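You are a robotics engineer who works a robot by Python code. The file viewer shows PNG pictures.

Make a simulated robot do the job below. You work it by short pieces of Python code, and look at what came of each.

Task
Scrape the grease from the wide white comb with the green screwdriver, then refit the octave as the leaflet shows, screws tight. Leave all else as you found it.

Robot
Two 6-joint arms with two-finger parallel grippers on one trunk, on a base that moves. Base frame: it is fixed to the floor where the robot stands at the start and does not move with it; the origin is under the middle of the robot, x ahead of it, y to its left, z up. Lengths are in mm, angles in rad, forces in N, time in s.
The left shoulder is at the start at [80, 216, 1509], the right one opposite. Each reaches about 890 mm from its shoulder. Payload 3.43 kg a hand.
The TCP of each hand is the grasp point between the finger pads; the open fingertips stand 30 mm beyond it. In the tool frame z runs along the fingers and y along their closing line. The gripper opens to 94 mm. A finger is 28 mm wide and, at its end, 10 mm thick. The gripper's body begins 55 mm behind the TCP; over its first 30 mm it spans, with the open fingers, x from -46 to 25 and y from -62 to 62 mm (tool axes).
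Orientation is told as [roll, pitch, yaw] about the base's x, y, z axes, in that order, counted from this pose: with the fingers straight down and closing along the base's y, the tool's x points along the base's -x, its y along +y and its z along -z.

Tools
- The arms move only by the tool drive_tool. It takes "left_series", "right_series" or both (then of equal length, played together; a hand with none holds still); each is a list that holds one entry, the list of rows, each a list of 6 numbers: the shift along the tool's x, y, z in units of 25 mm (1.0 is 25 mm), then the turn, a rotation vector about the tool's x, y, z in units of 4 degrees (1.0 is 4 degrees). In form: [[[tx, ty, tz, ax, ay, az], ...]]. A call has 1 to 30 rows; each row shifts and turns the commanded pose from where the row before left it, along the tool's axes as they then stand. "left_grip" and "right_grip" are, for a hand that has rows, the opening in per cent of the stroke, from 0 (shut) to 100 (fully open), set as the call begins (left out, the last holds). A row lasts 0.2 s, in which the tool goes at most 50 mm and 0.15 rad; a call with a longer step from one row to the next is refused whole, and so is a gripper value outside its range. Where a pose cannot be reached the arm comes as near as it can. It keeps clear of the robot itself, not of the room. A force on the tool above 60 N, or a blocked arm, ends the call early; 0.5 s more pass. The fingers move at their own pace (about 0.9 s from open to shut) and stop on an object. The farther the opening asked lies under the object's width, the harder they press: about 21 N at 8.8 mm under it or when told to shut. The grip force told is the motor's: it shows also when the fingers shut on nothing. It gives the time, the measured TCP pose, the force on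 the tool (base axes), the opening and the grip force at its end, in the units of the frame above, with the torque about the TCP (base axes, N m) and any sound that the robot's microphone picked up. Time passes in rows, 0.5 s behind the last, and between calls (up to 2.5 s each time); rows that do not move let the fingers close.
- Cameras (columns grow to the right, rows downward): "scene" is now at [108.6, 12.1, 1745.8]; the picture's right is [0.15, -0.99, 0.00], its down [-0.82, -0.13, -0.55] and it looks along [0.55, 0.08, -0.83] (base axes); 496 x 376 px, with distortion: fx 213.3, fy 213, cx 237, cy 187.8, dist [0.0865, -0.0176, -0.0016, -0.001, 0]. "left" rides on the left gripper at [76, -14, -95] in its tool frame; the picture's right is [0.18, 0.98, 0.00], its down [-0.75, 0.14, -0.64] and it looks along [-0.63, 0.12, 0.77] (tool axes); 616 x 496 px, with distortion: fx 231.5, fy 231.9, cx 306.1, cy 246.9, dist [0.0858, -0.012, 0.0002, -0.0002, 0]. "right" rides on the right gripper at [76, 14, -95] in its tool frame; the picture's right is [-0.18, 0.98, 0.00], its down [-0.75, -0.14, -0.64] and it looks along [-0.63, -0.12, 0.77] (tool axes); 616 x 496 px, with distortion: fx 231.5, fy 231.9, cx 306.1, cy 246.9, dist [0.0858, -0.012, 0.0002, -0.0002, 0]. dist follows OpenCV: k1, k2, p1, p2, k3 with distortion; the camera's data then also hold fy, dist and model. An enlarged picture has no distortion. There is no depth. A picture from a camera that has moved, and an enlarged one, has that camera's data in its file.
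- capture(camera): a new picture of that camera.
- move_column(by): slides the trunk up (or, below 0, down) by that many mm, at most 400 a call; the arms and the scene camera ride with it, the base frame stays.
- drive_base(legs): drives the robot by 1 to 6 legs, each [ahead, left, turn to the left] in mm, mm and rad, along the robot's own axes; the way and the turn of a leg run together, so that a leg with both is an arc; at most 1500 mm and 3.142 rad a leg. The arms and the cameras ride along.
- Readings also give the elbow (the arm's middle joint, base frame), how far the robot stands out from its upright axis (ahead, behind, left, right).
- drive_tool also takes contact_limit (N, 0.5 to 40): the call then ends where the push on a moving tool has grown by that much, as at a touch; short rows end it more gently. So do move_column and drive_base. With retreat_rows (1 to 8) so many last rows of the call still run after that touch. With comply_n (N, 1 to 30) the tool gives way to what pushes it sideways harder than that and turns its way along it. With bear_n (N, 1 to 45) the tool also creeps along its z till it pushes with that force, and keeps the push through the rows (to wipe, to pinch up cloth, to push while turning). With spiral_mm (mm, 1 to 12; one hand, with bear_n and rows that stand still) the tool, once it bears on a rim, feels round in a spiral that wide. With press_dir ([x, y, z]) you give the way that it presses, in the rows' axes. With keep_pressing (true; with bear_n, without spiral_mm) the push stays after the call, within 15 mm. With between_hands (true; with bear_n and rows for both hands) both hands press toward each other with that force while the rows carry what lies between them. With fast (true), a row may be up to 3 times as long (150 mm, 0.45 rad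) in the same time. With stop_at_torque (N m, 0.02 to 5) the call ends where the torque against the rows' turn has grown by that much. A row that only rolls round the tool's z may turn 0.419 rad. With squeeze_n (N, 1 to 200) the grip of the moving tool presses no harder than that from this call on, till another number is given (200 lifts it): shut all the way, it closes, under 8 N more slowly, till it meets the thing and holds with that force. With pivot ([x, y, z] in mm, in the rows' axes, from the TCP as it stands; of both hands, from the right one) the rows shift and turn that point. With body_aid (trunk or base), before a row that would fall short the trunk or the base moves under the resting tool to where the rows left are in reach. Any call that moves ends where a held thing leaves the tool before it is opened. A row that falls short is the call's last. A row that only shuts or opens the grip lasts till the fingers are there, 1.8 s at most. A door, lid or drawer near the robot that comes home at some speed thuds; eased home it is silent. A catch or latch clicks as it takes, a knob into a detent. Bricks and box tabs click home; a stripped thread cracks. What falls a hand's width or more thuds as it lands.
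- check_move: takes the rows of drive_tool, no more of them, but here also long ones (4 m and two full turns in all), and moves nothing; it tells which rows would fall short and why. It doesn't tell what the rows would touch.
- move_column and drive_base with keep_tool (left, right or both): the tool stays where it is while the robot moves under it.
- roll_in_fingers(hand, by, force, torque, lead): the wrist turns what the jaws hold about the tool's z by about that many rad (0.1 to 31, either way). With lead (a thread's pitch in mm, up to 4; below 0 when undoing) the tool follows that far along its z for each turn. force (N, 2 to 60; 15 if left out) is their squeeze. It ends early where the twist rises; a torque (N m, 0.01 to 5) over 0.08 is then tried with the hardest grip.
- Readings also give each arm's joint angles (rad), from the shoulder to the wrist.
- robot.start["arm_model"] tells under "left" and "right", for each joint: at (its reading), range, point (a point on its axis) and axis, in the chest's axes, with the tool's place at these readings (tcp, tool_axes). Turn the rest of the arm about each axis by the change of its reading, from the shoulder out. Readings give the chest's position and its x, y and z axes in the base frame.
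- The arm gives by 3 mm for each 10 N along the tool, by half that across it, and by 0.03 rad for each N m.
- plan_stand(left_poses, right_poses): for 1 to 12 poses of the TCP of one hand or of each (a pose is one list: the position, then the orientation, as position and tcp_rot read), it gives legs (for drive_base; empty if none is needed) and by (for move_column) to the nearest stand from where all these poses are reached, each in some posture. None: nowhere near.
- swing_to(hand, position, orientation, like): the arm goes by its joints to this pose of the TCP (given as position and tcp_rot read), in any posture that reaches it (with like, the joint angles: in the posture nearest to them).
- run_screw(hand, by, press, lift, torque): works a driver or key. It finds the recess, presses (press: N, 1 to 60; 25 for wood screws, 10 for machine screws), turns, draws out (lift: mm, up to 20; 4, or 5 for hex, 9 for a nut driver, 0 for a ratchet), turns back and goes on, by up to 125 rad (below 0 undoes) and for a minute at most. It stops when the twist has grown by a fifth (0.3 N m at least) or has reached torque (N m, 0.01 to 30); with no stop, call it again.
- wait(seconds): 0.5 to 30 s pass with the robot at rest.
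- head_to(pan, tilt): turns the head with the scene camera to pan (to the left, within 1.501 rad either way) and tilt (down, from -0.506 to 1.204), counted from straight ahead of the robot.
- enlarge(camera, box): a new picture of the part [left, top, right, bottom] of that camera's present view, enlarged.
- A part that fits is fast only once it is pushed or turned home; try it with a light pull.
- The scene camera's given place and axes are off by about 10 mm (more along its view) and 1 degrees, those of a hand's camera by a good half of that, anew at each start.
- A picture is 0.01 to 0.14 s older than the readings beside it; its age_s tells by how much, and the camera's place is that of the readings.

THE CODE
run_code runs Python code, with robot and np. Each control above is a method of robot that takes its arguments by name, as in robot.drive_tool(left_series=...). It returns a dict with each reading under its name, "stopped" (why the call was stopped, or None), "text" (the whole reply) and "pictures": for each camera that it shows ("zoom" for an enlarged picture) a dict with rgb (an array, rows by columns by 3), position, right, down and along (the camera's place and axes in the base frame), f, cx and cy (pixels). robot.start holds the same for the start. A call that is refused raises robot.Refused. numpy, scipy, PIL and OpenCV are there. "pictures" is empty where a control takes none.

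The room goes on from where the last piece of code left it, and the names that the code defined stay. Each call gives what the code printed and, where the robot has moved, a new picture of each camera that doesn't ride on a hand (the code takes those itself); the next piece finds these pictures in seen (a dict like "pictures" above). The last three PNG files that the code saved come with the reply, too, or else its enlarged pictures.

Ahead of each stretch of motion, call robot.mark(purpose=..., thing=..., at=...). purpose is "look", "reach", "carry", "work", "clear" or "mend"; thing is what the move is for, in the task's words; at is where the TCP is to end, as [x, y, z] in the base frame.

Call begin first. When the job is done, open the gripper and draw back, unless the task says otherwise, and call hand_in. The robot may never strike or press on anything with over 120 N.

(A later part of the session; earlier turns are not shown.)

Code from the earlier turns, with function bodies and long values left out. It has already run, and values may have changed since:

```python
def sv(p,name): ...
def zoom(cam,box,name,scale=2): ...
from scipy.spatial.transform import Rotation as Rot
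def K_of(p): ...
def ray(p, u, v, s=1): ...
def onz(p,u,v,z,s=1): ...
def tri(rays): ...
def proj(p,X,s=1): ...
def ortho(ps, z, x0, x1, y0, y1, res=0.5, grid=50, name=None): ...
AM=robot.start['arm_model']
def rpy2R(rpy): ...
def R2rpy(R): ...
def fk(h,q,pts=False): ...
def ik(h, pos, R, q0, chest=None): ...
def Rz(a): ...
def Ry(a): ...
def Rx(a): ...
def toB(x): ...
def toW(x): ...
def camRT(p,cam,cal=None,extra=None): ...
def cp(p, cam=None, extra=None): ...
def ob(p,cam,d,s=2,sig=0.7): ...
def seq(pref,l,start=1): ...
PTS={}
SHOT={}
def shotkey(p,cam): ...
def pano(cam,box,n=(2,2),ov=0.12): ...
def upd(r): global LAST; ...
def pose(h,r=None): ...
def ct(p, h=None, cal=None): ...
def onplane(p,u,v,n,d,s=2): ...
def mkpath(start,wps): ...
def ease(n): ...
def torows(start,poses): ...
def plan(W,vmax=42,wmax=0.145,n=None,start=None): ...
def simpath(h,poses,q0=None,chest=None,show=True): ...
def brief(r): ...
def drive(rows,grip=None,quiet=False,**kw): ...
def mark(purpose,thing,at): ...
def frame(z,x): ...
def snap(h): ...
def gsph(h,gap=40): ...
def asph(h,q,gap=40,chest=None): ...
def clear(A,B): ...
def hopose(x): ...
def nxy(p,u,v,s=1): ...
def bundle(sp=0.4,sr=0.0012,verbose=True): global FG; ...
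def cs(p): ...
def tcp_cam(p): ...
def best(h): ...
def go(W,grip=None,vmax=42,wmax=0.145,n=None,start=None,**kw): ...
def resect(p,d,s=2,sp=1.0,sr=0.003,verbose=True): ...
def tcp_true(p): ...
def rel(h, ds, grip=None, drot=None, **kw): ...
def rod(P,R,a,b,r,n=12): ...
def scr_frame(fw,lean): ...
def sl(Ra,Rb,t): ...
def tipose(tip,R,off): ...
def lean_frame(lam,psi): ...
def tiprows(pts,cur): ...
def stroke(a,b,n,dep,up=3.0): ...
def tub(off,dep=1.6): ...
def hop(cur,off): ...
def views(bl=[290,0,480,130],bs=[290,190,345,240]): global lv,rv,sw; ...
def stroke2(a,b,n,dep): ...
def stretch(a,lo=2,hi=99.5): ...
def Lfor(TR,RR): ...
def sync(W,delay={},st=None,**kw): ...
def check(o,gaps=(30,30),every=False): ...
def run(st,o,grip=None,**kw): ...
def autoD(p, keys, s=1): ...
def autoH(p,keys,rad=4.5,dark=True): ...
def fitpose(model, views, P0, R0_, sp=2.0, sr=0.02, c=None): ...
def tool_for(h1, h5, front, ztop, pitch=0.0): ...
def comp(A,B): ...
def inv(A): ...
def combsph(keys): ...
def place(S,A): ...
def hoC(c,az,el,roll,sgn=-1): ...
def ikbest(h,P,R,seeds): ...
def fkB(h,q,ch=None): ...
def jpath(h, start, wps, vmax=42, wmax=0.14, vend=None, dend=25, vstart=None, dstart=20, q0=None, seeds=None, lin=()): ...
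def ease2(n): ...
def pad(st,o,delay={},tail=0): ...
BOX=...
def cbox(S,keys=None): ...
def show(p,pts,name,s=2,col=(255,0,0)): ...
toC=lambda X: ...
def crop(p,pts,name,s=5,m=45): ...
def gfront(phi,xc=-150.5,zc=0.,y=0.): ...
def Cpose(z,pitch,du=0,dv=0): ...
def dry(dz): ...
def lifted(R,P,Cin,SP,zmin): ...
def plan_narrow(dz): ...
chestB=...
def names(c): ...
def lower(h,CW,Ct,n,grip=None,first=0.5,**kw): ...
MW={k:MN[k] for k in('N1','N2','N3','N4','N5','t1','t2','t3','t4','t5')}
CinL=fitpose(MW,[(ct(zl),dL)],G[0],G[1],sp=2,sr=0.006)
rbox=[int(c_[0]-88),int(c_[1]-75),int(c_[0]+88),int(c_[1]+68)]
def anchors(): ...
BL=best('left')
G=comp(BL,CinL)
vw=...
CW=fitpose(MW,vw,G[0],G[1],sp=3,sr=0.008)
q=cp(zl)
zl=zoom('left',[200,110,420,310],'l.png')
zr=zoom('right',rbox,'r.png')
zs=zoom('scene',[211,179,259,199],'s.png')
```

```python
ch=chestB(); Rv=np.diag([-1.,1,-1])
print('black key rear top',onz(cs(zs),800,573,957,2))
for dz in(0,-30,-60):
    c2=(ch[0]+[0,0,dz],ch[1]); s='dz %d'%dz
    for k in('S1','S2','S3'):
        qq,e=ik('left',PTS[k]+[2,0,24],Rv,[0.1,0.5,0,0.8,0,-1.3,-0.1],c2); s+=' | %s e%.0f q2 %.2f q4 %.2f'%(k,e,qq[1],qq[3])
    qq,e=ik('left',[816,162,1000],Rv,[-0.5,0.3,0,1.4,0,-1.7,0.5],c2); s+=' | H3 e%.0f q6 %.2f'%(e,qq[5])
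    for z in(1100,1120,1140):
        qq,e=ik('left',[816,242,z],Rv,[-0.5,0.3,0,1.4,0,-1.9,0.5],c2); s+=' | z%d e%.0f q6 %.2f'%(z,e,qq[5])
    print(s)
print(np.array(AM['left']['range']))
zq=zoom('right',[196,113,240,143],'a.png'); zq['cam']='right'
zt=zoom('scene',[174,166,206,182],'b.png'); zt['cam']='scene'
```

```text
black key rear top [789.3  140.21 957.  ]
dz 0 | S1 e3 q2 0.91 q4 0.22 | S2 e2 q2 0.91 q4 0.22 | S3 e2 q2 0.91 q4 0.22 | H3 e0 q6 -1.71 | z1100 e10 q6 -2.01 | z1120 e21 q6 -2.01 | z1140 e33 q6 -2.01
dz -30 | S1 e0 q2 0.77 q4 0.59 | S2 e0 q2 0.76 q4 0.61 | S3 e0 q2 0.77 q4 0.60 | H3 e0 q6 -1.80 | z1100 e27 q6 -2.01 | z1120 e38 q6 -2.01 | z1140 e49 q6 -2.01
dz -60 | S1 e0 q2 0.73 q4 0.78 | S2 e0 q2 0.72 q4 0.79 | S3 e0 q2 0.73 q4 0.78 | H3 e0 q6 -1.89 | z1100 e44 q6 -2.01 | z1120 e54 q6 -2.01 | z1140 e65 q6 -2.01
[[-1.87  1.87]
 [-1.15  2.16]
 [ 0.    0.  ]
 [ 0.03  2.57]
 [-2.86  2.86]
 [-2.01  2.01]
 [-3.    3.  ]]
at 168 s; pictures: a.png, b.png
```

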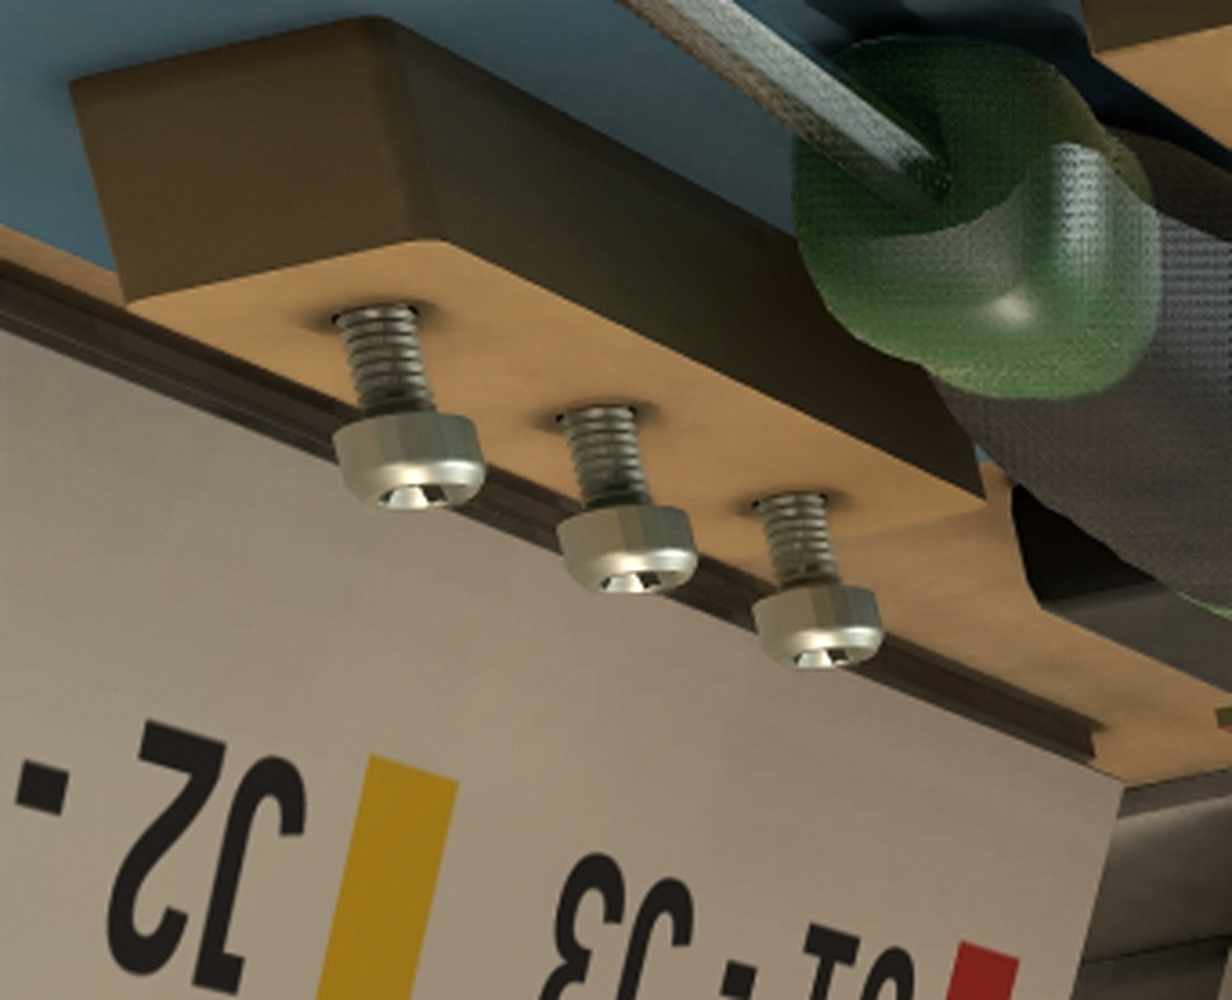

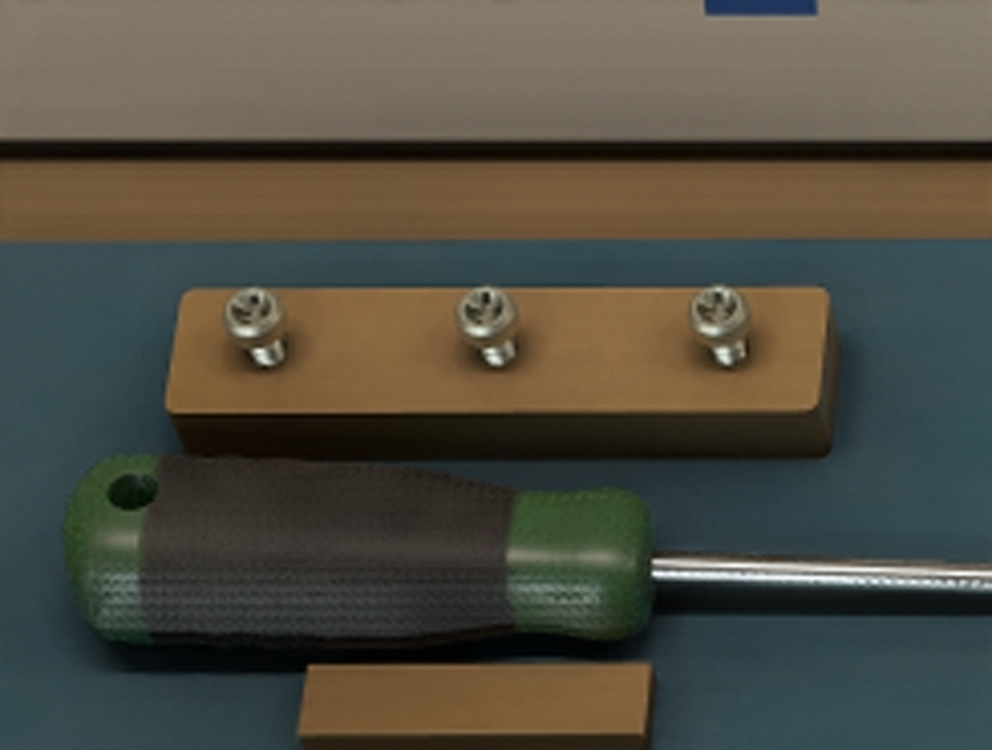

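```python
SHOT[shotkey(zq,'right')]=SHOT[shotkey(zr,'right')]; SHOT[shotkey(zt,'scene')]=SHOT[shotkey(zs,'scene')]
for k,a,b in(('S3',(414,494),(718,305)),('S2',(631,580),(486,305)),('S1',(820,656),(253,306))): print(k,*tri([ray(cs(zq),*a,2),ray(cs(zt),*b,2)]),PTS[k])
ph=np.radians(10); Rs=frame([np.sin(ph),0,-np.cos(ph)],[-1,0,0])
SIN=np.array([4.,0,26.2])   # middle of the head's rim in tool axes
def gscrew(top): return (np.array(top,float)+[0,0,-3.0]-Rs@SIN,Rs)
g=gscrew(PTS['S3']); print(g[0])
st={h:best(h) for h in('left','right')}; Pa,Ra=st['left']
oL=jpath('left',st['left'],[(Pa+[0,0,26],Ra),(np.array([830,305,1008.]),sl(Ra,Rs,0.6)),(g[0]+[0,0,34],Rs),g],vstart=14,dstart=12,vend=12,dend=20,lin=(0,3))
o=pad(st,{'left':oL,'right':[st['right']]},delay={'left':3},tail=2)
BOX['spine']=([806,118,890],[826,285,940]); BOX['white']=([650,118,890],[800,285,944]); BOX['bk']=([703,132,890],[794,269,958]); BOX['block']=([938,358,890],[960,458,904]); BOX['green']=([898,380,890],[927,470,920]); BOX['leaf']=([998,200,890],[1200,700,1300])
QL,QR=check(o,(27,28)); print([(np.round(A[0]).tolist(),cbox(asph('left',q_,27))) for A,q_ in zip(o['left'],QL)])
```

```text
S3 [948.23 374.63 916.25] [0.18807450430058673, 0.1880745043006354] [948.46 374.34 916.14]
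S2 [948.11 408.55 916.37] [0.14022265853842888, 0.14022265853852708] [948.09 408.81 915.62]
S1 [947.97 442.59 916.45] [0.2151235957952683, 0.2151235957948506] [947.75 442.81 915.5 ]
[947.85 374.34 939.63]
left rows 17 worst 0.0 max dq 0.19 end [-0.05  0.61  0.    0.78 -0.01 -1.22  0.05] | min [-0.5   0.04  0.    0.78 -0.02 -1.88  0.05] max [-0.05  0.61  0.    1.8   0.01 -1.22  0.51]
right rows 17 worst 0.0 max dq 0.01 end [ 0.32  0.2   0.    1.45  1.16 -1.89 -1.63] | min [ 0.32  0.2   0.    1.45  1.16 -1.89 -1.63] max [ 0.32  0.2   0.    1.45  1.16 -1.89 -1.63]
clear [110, 110, 110, 110, 109, 124, 145, 169, 193, 219, 248, 278, 283, 283, 283, 283, 283]
[([689.0, 224.0, 975.0], (-1, 'bk')), ([689.0, 224.0, 975.0], (-1, 'bk')), ([689.0, 224.0, 975.0], (-1, 'bk')), ([689.0, 224.0, 983.0], (-1, 'bk')), ([701.0, 225.0, 1005.0], (17, 'bk')), ([738.0, 241.0, 1008.0], (19, 'bk')), ([771.0, 264.0, 1008.0], (20, 'bk')), ([804.0, 287.0, 1008.0], (19, 'bk')), ([838.0, 309.0, 1008.0], (36, 'pins')), ([873.0, 329.0, 1007.0], (59, 'spine')), ([908.0, 349.0, 1004.0], (54, 'leaf')), ([940.0, 370.0, 991.0], (23, 'leaf')), ([948.0, 374.0, 962.0], (15, 'leaf')), ([948.0, 374.0, 946.0], (10, 'block')), ([948.0, 374.0, 940.0], (4, 'block')), ([948.0, 374.0, 940.0], (4, 'block')), ([948.0, 374.0, 940.0], (4, 'block'))]
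at 168 s; pictures: none, as the robot has not moved
```

```python
PTS['S1']=np.array([947.9,442.7,916.2]);PTS['S2']=np.array([948.1,408.6,916.2]);PTS['S3']=np.array([948.3,374.5,916.2])
g=gscrew(PTS['S3'])
oL=jpath('left',st['left'],[(Pa+[-2,0,32],Ra),(np.array([830,305,1012.]),sl(Ra,Rs,0.6)),(g[0]+[0,0,36],Rs),g],vstart=14,dstart=16,vend=12,dend=20,lin=(0,3))
o=pad(st,{'left':oL},delay={'left':3},tail=2); print([np.round(A[0]).tolist() for A in o['left']])
mark('reach','screw',g[0]); r=run(st,o,grip={'left':27})
zl=zoom('left',[240,150,380,270],'l.png'); zl['cam']='left'
zr=zoom('right',rbox,'r.png'); zr['cam']='right'
zs=zoom('scene',[200,185,268,241],'s.png'); zs['cam']='scene'
```

```text
[[689.0, 224.0, 975.0], [689.0, 224.0, 975.0], [689.0, 224.0, 975.0], [689.0, 224.0, 983.0], [688.0, 224.0, 1008.0], [727.0, 237.0, 1012.0], [763.0, 259.0, 1013.0], [797.0, 283.0, 1012.0], [832.0, 306.0, 1012.0], [869.0, 326.0, 1011.0], [905.0, 347.0, 1008.0], [938.0, 369.0, 995.0], [948.0, 375.0, 963.0], [948.0, 375.0, 946.0], [948.0, 374.0, 940.0], [948.0, 374.0, 940.0], [948.0, 374.0, 940.0]]
t=172.4 stopped=None
 L P=[946.2 372.6 939.5] z=[0.173, 0.002, -0.985] x=[-0.985, -0.0, -0.173] gap=27.0 gf=0.0 F=[-0.2  0.8  0.1] M=[-0.01  0.03  0.05]
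 R P=[ 772.9   22.9 1066.2] z=[0.002, 0.916, -0.4] x=[-0.003, -0.4, -0.916] gap=27.7 gf=0.1 F=[-1.1 -0.2  0.9] M=[-0.04 -0.02 -0.01]
 left joints allow a turn about the tool's z of: [2.967, -2.967]
  at left [947.06 373.51 940.56] err [-0.63 -0.99  0.87] [0.001, 0.0, 0.002]
at 172 s; pictures: scene, l.png, r.png, s.png
```

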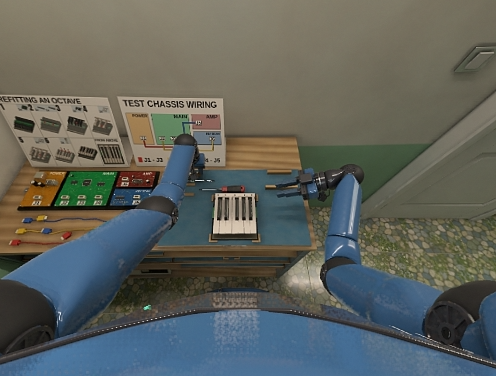

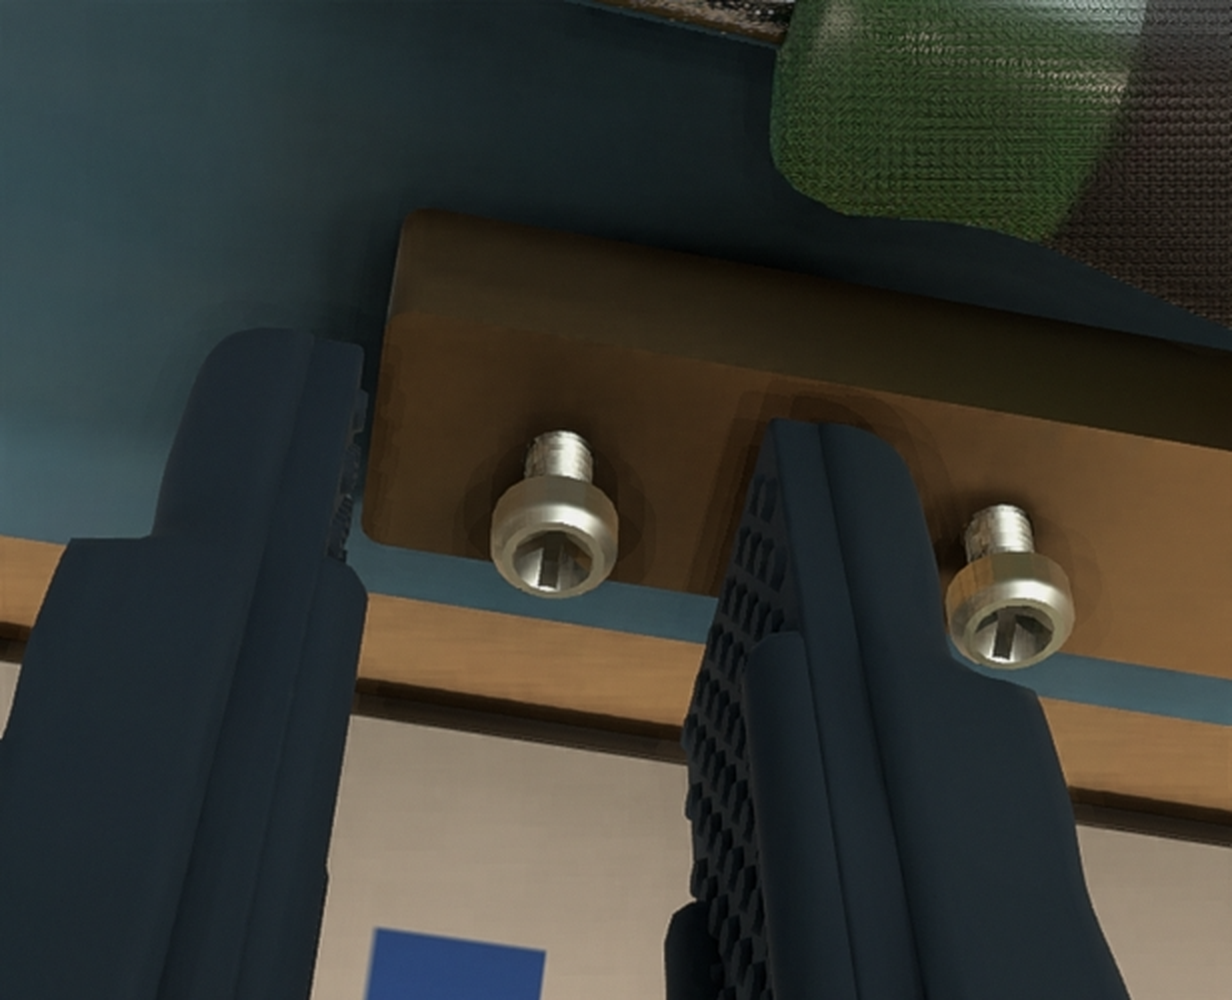

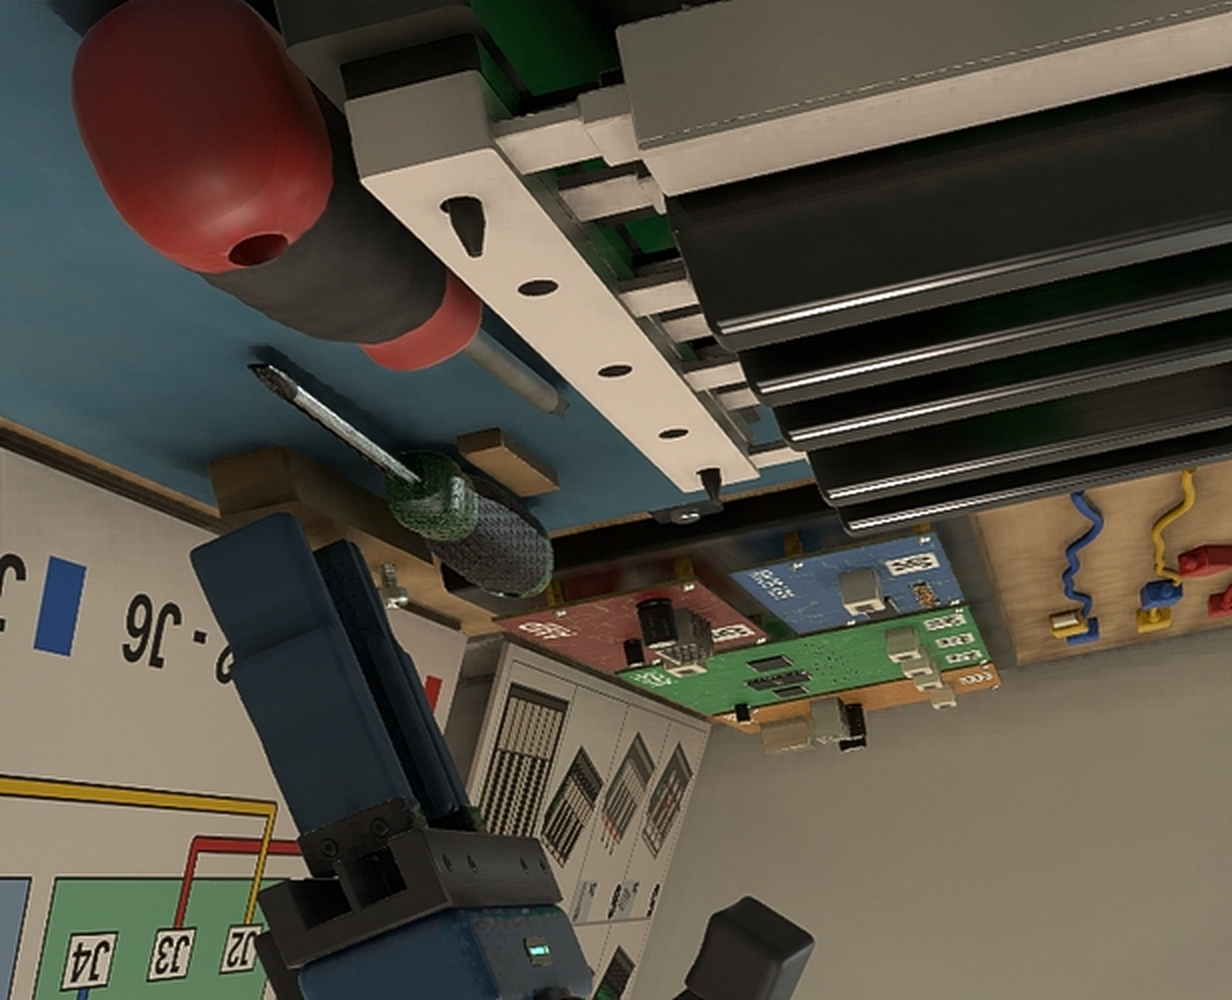

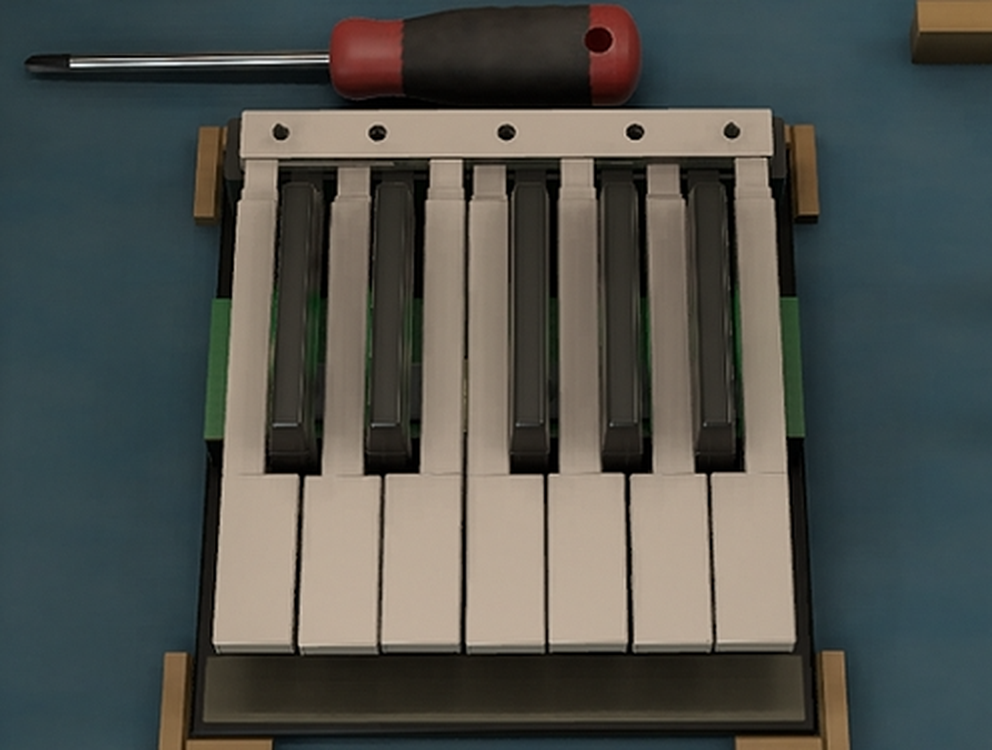

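```python
resect(zl,{'S3':(550,562),'S2':(1008,636)},sp=1.5)
TT=tcp_true(zl); print(TT[0]); c_=TT[1].T@(PTS['S3']+[0,0,-3]-TT[0]); print('rim middle in tool',c_,'wanted',SIN)
print('head width',np.linalg.norm(onz(cs(zl),491,535,913.5,2)-onz(cs(zl),618,545,913.5,2)),'shank',np.linalg.norm(onz(cs(zl),525,455,905,2)-onz(cs(zl),593,465,905,2)))
for k,uv in(('w2',(377,133)),('w3',(506,132)),('w4',(635,132))): print(k,onz(cp(zs),*uv,939.2,2))
```

```text
resect [ 0.03 -0.8  -1.3 ] [ 0.56  0.29 -0.49] res [-0.41  0.16  0.42 -0.22]
[945.88 373.7  941.19]
rim middle in tool [ 2.46  0.76 27.99] wanted [ 4.   0.  26.2]
head width 9.176024308591497 shank 5.142586799891223
w2 [816.28 241.44 939.2 ]
w3 [816.66 201.22 939.2 ]
w4 [816.68 161.01 939.2 ]
at 172 s; pictures: none, as the robot has not moved
```

```python
R_=pose('left')[1]
r=rel('left',[R_@((c_-SIN)*[0.7,1,1]),[0,0,0],[0,0,0],[0,0,0]],grip=0)
zl=zoom('left',[240,150,380,270],'l.png'); zl['cam']='left'
q=cs(zq); S_=PTS['S3']
for nm,a,b in(('head',(333,432),(481,418)),('shank',(345,350),(421,340))):
    A=[ray(q,*uv,2) for uv in(a,b)]; dist=np.linalg.norm(S_-A[0][0]); print(nm,np.linalg.norm(A[0][1]/np.linalg.norm(A[0][1])-A[1][1]/np.linalg.norm(A[1][1]))*dist)
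```

```text
t=173.3 stopped=None
 L P=[949.3 375.6 937.2] z=[0.173, 0.002, -0.985] x=[-0.985, -0.0, -0.173] gap=8.2 gf=20.9 F=[0.5 0.3 0.2] M=[-0.01 -0.02  0.  ]
 R P=[ 772.8   22.8 1066.3] z=[0.002, 0.916, -0.4] x=[-0.003, -0.4, -0.916] gap=27.7 gf=0.0 F=[-1.3 -0.1 -0.1] M=[-0.02 -0.02  0.07]
 left joints allow a turn about the tool's z of: [2.967, -2.967]
  at [948.51 376.69 937.65]
head 9.402435173456865
shank 4.847744368758513
at 173 s; pictures: scene, l.png
```

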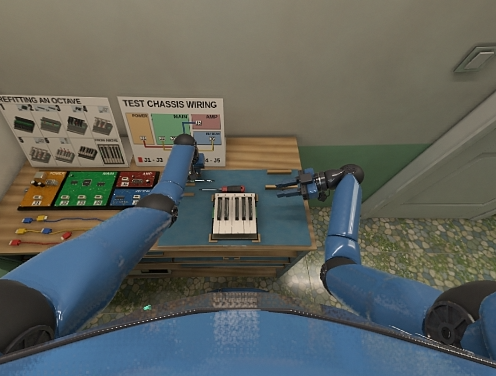

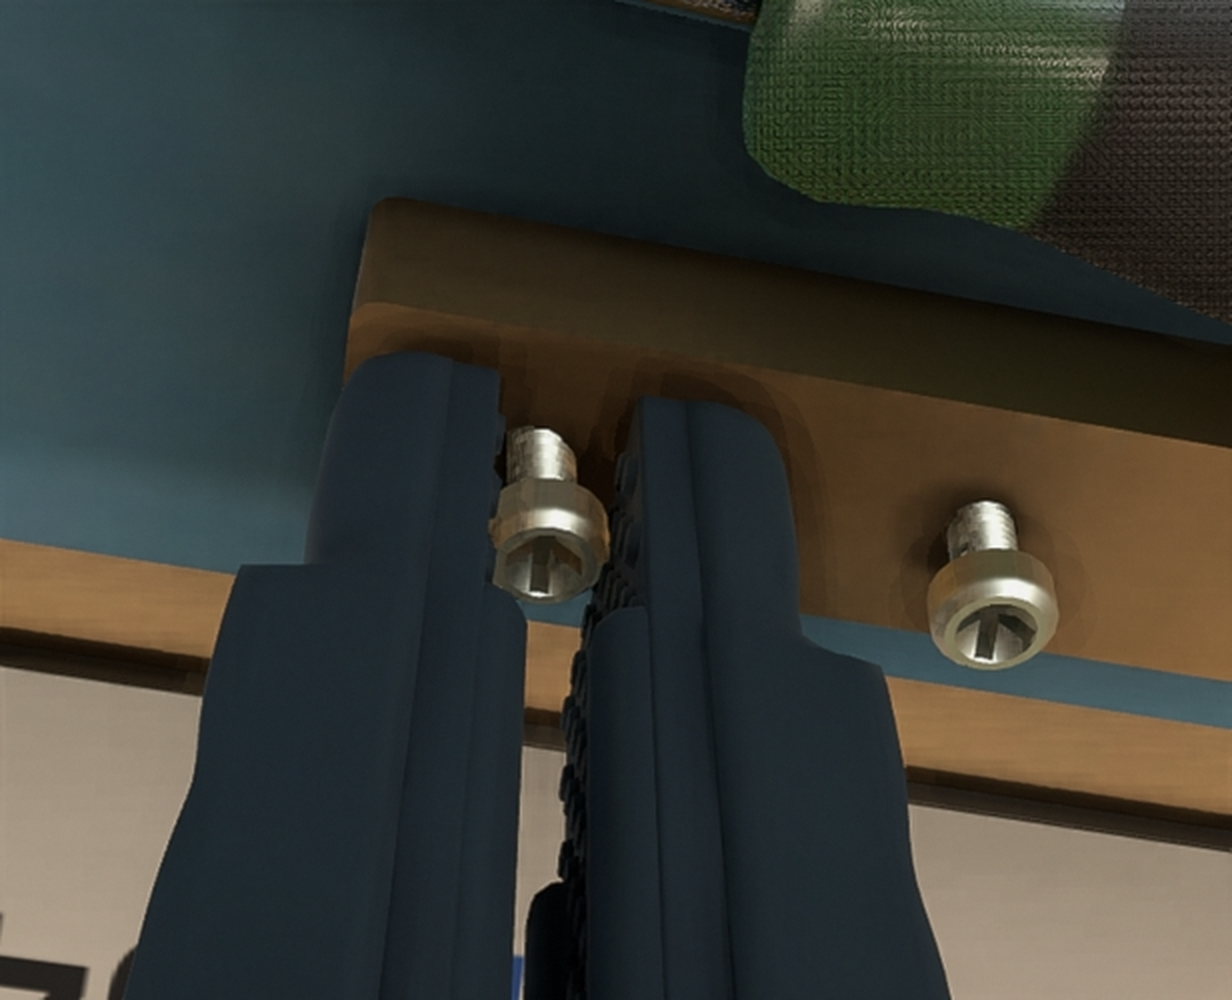

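```python
resect(zl,{'S2':(991,636)},sp=1.5,verbose=False)
HW={'H1':np.array([816.0,241.55,939.2]),'H2':np.array([816.3,201.4,939.2]),'H3':np.array([816.4,161.3,939.2])}
def carry_screw(hk):
    st={'left':best('left')}; Pa,Ra=st['left']
    g=gscrew(HW[hk]+[0,0,28]); mid=(Pa+g[0])/2; mid[2]=g[0][2]+2
    oL=jpath('left',st['left'],[(Pa+[0,0,20],Ra),(mid,Rs),g],vstart=8,dstart=16,vmax=38,lin=(0,))
    o=pad(st,{'left':oL},tail=2); print([np.round(A[0]).tolist() for A in o['left']])
    mark('carry','screw',g[0]); return run(st,o)
r=carry_screw('H1')
def views():
    global zl,zr,zs
    zl=zoom('left',[240,140,380,260],'l.png'); zl['cam']='left'
    zr=zoom('right',[220,70,310,145],'r.png'); zr['cam']='right'
    zs=zoom('scene',[211,179,259,199],'s.png'); zs['cam']='scene'
views()
```

```text
[[949.0, 377.0, 942.0], [949.0, 377.0, 951.0], [945.0, 373.0, 970.0], [924.0, 351.0, 984.0], [900.0, 327.0, 990.0], [876.0, 303.0, 993.0], [852.0, 279.0, 995.0], [828.0, 255.0, 994.0], [815.0, 242.0, 991.0], [815.0, 242.0, 991.0], [815.0, 242.0, 991.0]]
t=175.7 stopped=None
 L P=[813.3 240.5 989.8] z=[0.173, 0.002, -0.985] x=[-0.985, -0.002, -0.173] gap=8.1 gf=21.0 F=[ 0.1 -0.   0.3] M=[ 0.01 -0.   -0.02]
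 R P=[ 773.1   23.1 1066.2] z=[0.002, 0.916, -0.4] x=[-0.003, -0.4, -0.916] gap=27.7 gf=0.0 F=[ 0.1  0.6 -0.6] M=[ 0.01 -0.01 -0.02]
 left joints allow a turn about the tool's z of: [3.316, -2.618]
  at left [813.95 240.68 989.13] err [-1.44 -0.87 -1.56] [0.001, 0.002, 0.004]
at 176 s; pictures: scene, l.png, r.png, s.png
```

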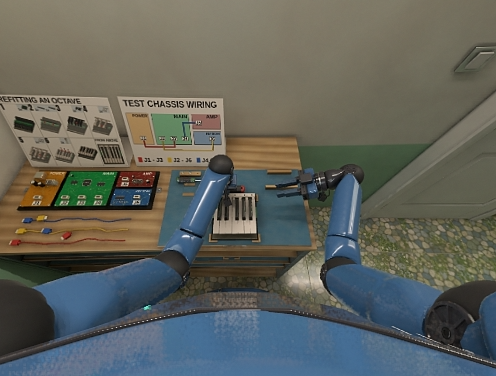

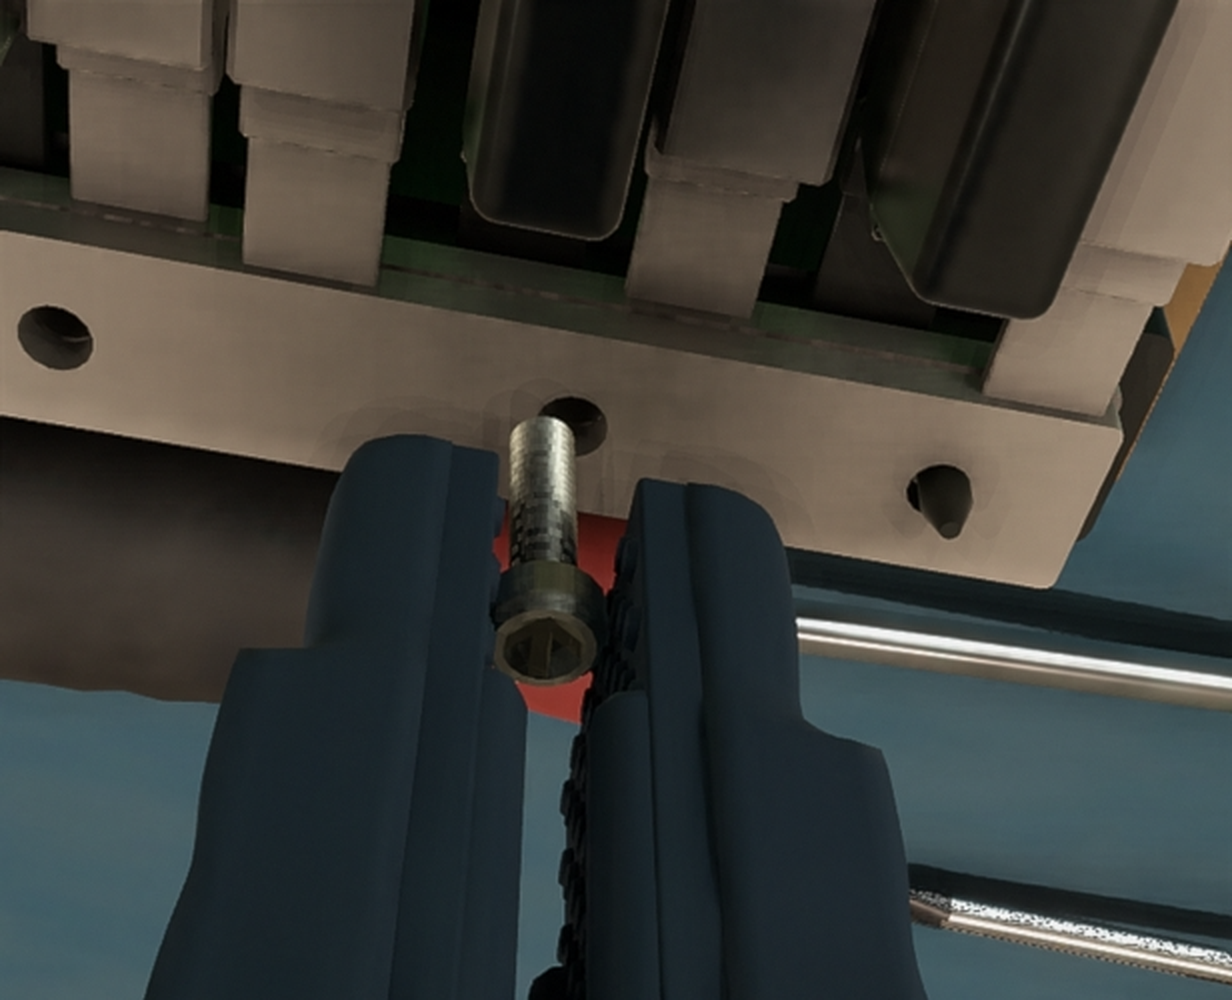

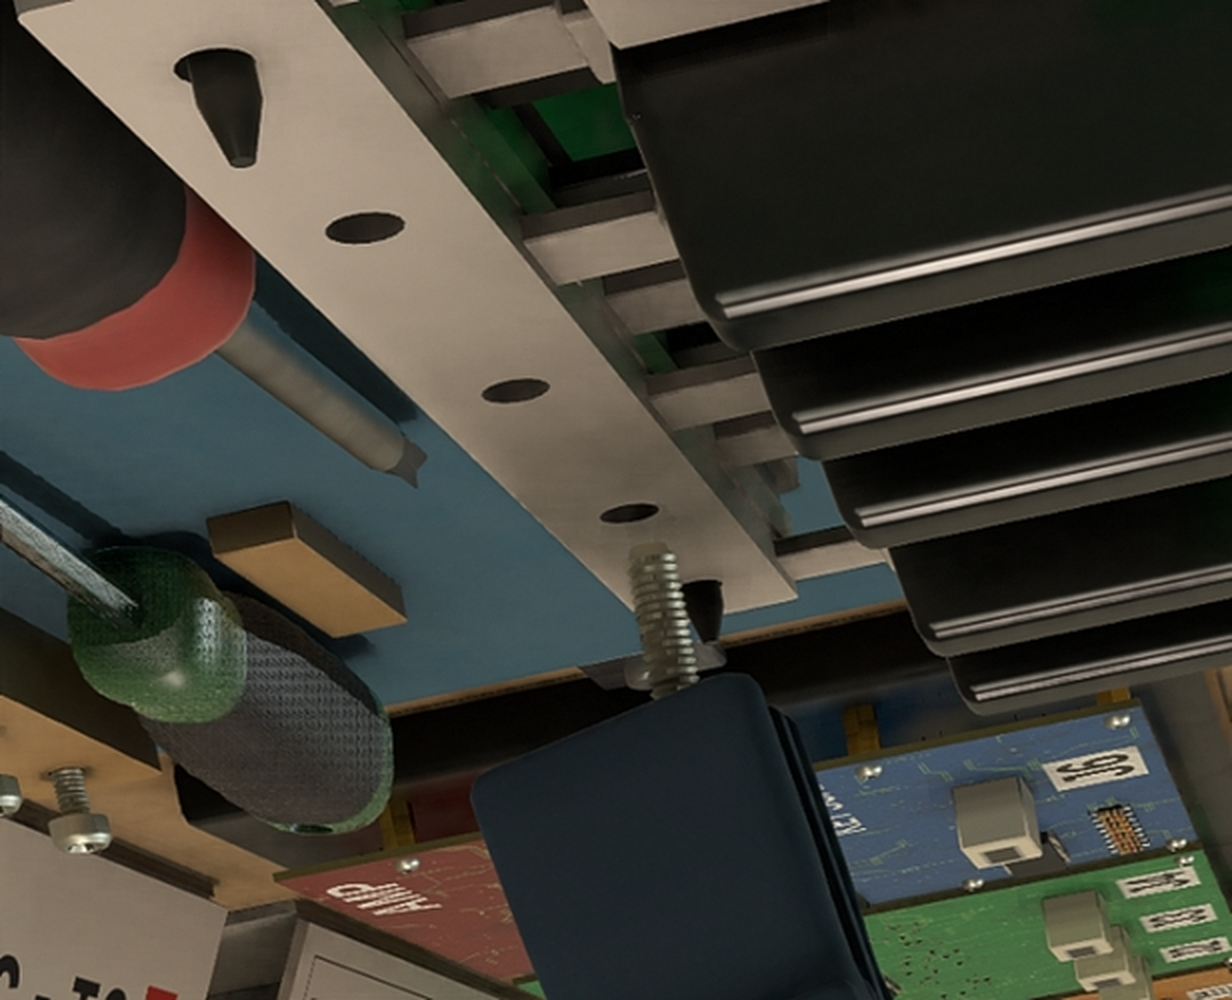

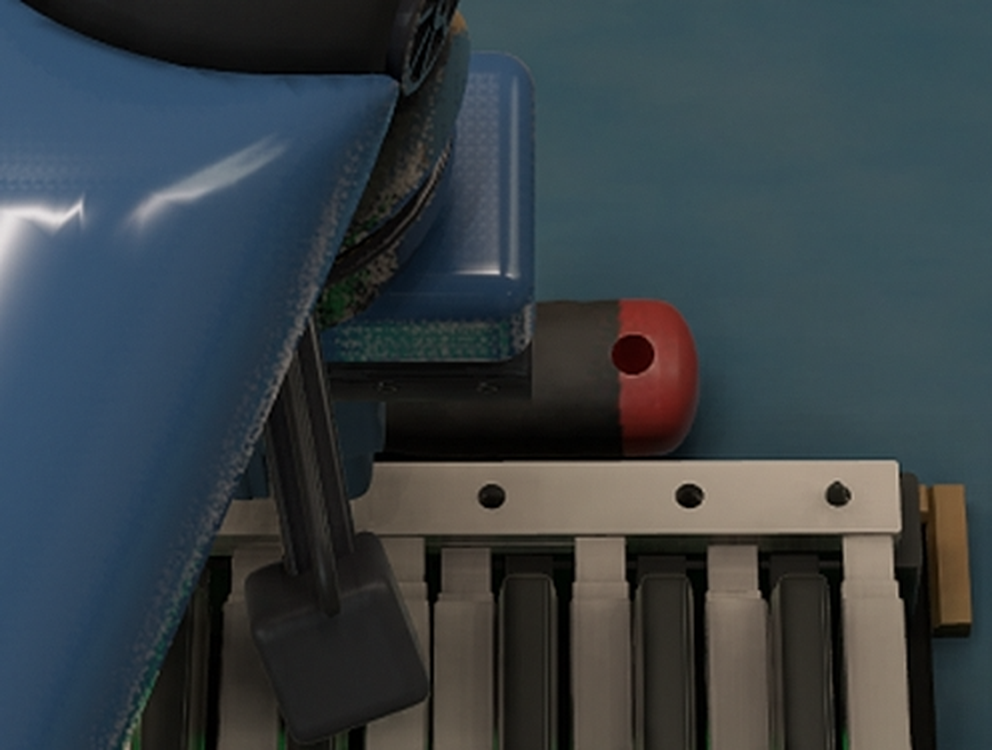

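```python
PTS['w2']=np.array([816.0,241.2,939.2]);PTS['w3']=np.array([816.2,201.2,939.2]);PTS['w4']=np.array([816.4,161.2,939.2])
resect(zr,{'w2':(629,513),'w3':(516,391),'w4':(365,228),'PT2':(242,162),'PT1':(712,639)})
resect(zl,{'w2':(573,425),'w3':(56,337),'PT1':(949,529)})
hole,e1=tri([ray(cs(zl),573,425,2),ray(cs(zr),629,513,2)]); tip,e2=tri([ray(cs(zl),543,444,2),ray(cs(zr),650,554,2)])
print(hole,e1,tip,e2,'d',tip-hole)
TT=tcp_true(zl); print('tip in tool',TT[1].T@(tip-TT[0]))
q=cs(zl); o_,w_=ray(q,545,649,2); t_=(tip[0]-o_[0])/w_[0]; print('head top if plumb',o_+w_*t_)
print('hole dia',np.linalg.norm(onz(q,18,330,939.2,2)-onz(q,94,343,939.2,2)),'shank',np.linalg.norm(onz(q,510,442,tip[2],2)-onz(q,576,450,tip[2],2)))
print('shank axis',[np.round(onplane(cs(zr),*uv,tip,np.array([0,1.,0]),2),1) for uv in((650,554),(671,680))] if False else [ (lambda o_,w_:o_+w_*(tip[1]-o_[1])/w_[1])(*ray(cs(zr),*uv,2)) for uv in((648,546),(652,570),(671,680))])
```

```text
resect [0.08 0.11 0.3 ] [ 1.28  0.01 -0.28] res [-0.04 -0.75 -0.39 -0.69 -0.58 -0.34  0.65  0.93  0.32  0.7 ]
resect [-0.72  0.29 -0.25] [-0.4  -0.96  0.26] res [-0.98  0.19  0.26 -0.25  0.57  0.12]
[815.97 241.36 939.33] [0.11808290402032377, 0.11808290402030225] [814.54 238.99 943.88] [0.19185670731082305, 0.19185670731087498] d [-1.43 -2.38  4.55]
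tip in tool [ 7.64 -0.97 44.77]
head top if plumb [814.54 240.21 967.18]
hole dia 5.738900452335789 shank 5.101668856602
shank axis [array([814.43, 238.99, 943.07]), array([814.49, 238.99, 945.12]), array([814.67, 238.99, 954.64])]
at 176 s; pictures: none, as the robot has not moved
```

```python
def movept(h,pt,to,rv=(0,0,0),n=2,tail=2,first=1.0,**kw):
    # move a point riding with the tool to 'to', turning by rv (bench axes) about it
    B=best(h); Rt=Rot.from_rotvec(rv); ps=[]
    for i in range(1,n+1):
        t=i/n; s=min(1,t/first); Q=Rot.from_rotvec(np.array(rv)*s).as_matrix(); c=pt+(to-pt)*[s,s,t]
        ps.append((c+Q@(B[0]-pt),Q@B[1]))
    ps+=[ps[-1]]*tail
    return run({h:B},{h:ps},**kw)
r=movept('left',tip+[0,0,-0.8],hole+[-0.15,0.1,1.3],rv=(0.04,0,0),n=2)
views()
```

```text
t=176.6 stopped=None
 L P=[817.9 240.5 985.8] z=[0.171, 0.041, -0.985] x=[-0.985, 0.012, -0.17] gap=8.1 gf=21.0 F=[-0.5  0.   0. ] M=[ 0.04  0.02 -0.01]
 R P=[ 772.7   22.7 1066.3] z=[0.002, 0.916, -0.4] x=[-0.003, -0.4, -0.916] gap=27.7 gf=0.1 F=[-0.5  0.1 -0.5] M=[0.01 0.01 0.01]
 left joints allow a turn about the tool's z of: [3.316, -2.618]
  at left [817.64 240.8  986.19] err [ 2.4  -0.52 -0.53] [-0.001, 0.001, -0.007]
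at 177 s; pictures: scene, l.png, r.png, s.png
```

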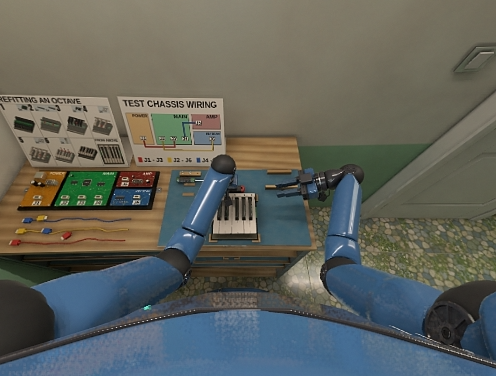

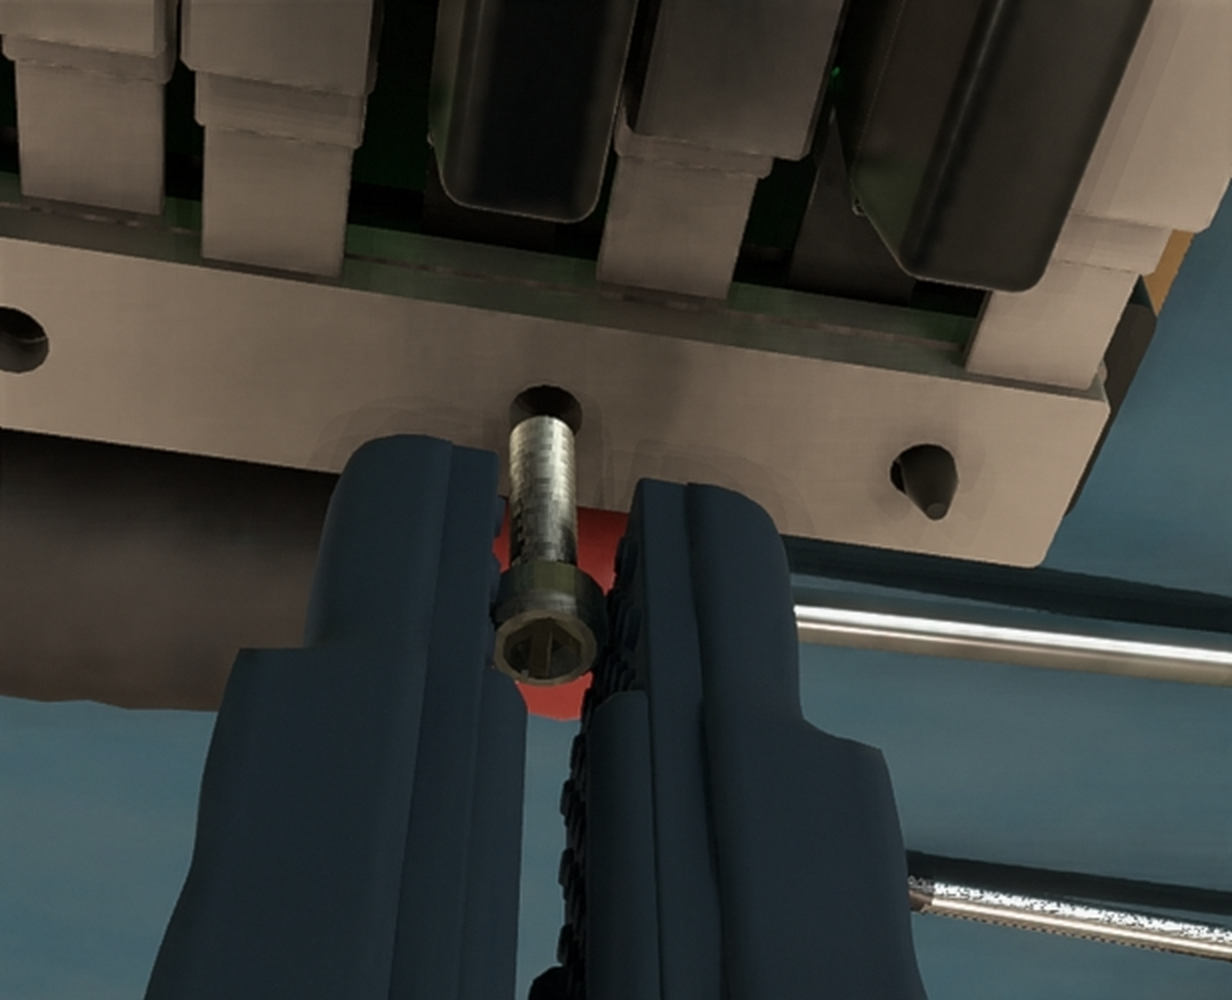

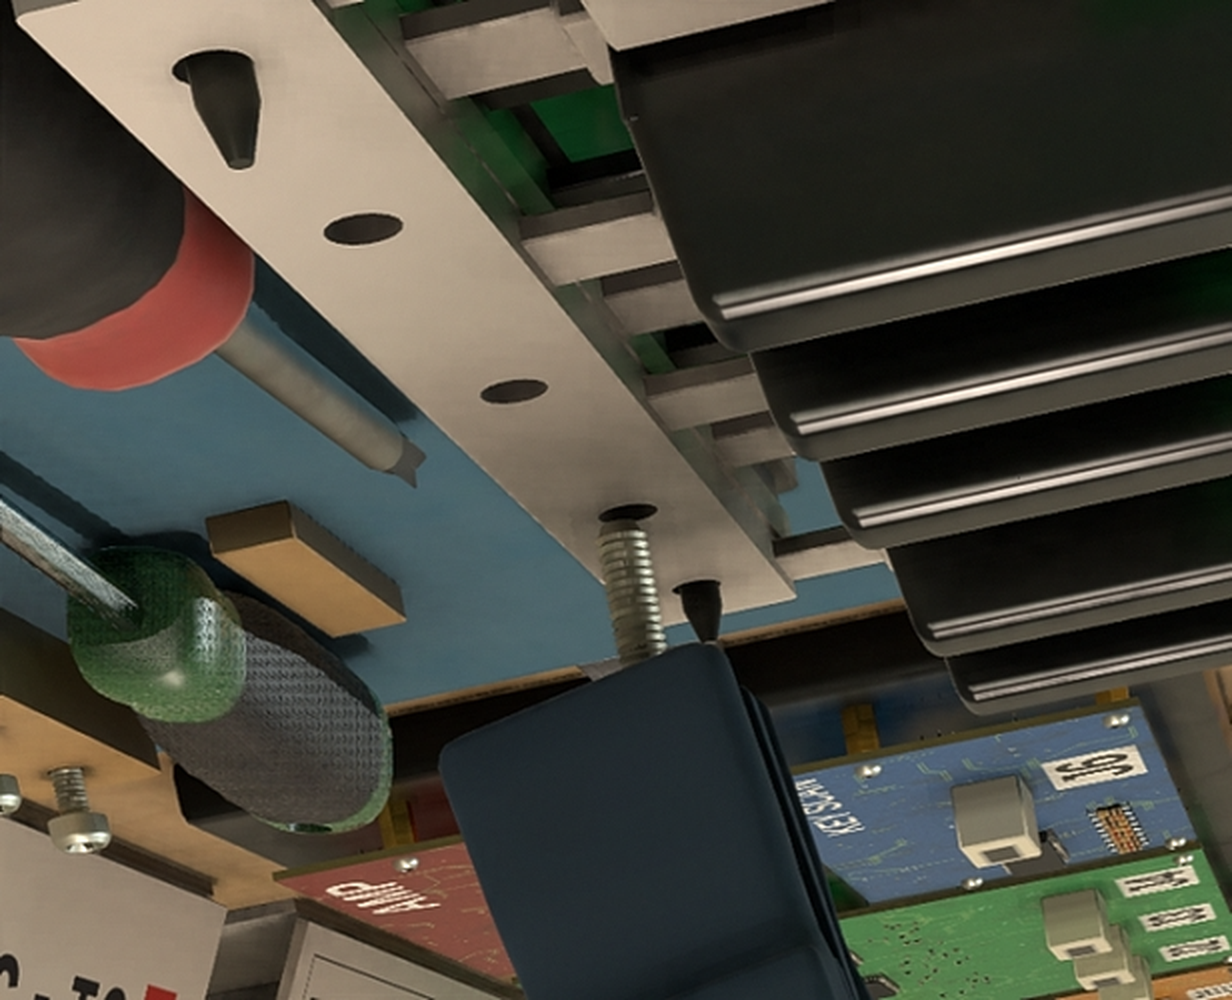

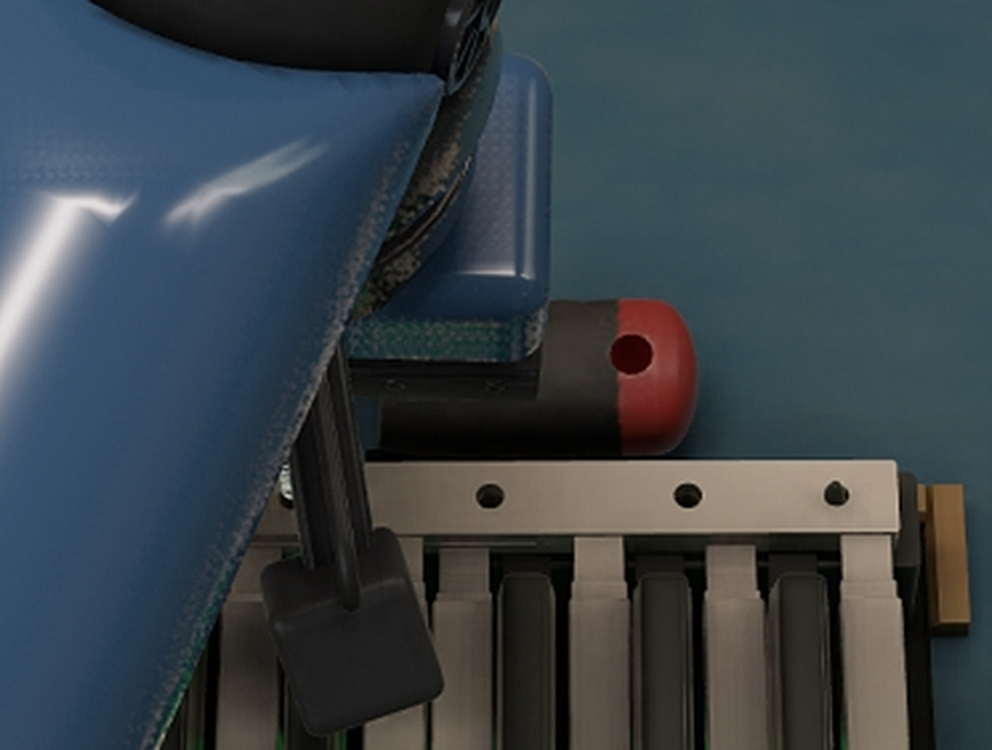

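```python
resect(zr,{'w2':(628,513),'w3':(514,391),'w4':(363,229),'PT2':(240,163),'PT1':(710,639)})
resect(zl,{'w2':(546,413),'w3':(11,341),'PT1':(935,511)})
hole,e1=tri([ray(cs(zl),546,413,2),ray(cs(zr),628,513,2)]); tip,e2=tri([ray(cs(zl),543,444,2),ray(cs(zr),622,531,2)])
print(hole,e1,tip,e2,'d',tip-hole)
TT=tcp_true(zl); print('tip in tool',TT[1].T@(tip-TT[0]))
q=cs(zl); o_,w_=ray(q,545,649,2); print('head top',o_+w_*(tip[0]+0.35-o_[0])/w_[0])
```

```text
resect [0.07 0.12 0.31] [ 1.33 -0.07 -0.34] res [-0.22 -0.74 -0.34 -0.62 -0.55 -0.4   0.65  0.96  0.42  0.65]
resect [-0.27 -0.28 -0.54] [ 0.34 -0.58  0.95] res [-0.65  1.06  0.11 -0.8   0.49 -0.29]
[815.85 241.27 939.34] [0.1630220906377853, 0.1630220906378035] [817.08 241.31 940.95] [0.23013052540957707, 0.2301305254094178] d [1.22 0.04 1.61]
tip in tool [ 7.64 -0.98 44.86]
head top [817.43 241.67 963.99]
at 177 s; pictures: none, as the robot has not moved
```

```python
mark('carry','screw',best('left')[0]+[-1,0,-12])
r=rel('left',[[-0.9,0,0],[0,0,-2],[-0.1,0,-2],[-0.2,0,-3],[0,0,-3],[0,0,-2.5],[0,0,0]],contact_limit=4)
views()
```

```text
t=178.2 stopped=None
 L P=[816.  239.6 975.5] z=[0.171, 0.041, -0.985] x=[-0.985, 0.012, -0.17] gap=8.1 gf=20.6 F=[-0.4 -0.5  0.4] M=[-0.   -0.02  0.01]
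 R P=[ 772.7   22.9 1066.3] z=[0.002, 0.916, -0.4] x=[-0.003, -0.4, -0.916] gap=27.7 gf=0.1 F=[-0.1  1.  -0.4] M=[0.03 0.   0.02]
 left joints allow a turn about the tool's z of: [3.316, -2.618]
  at [816.22 240.13 976.32]
at 178 s; pictures: scene, l.png, r.png, s.png
```

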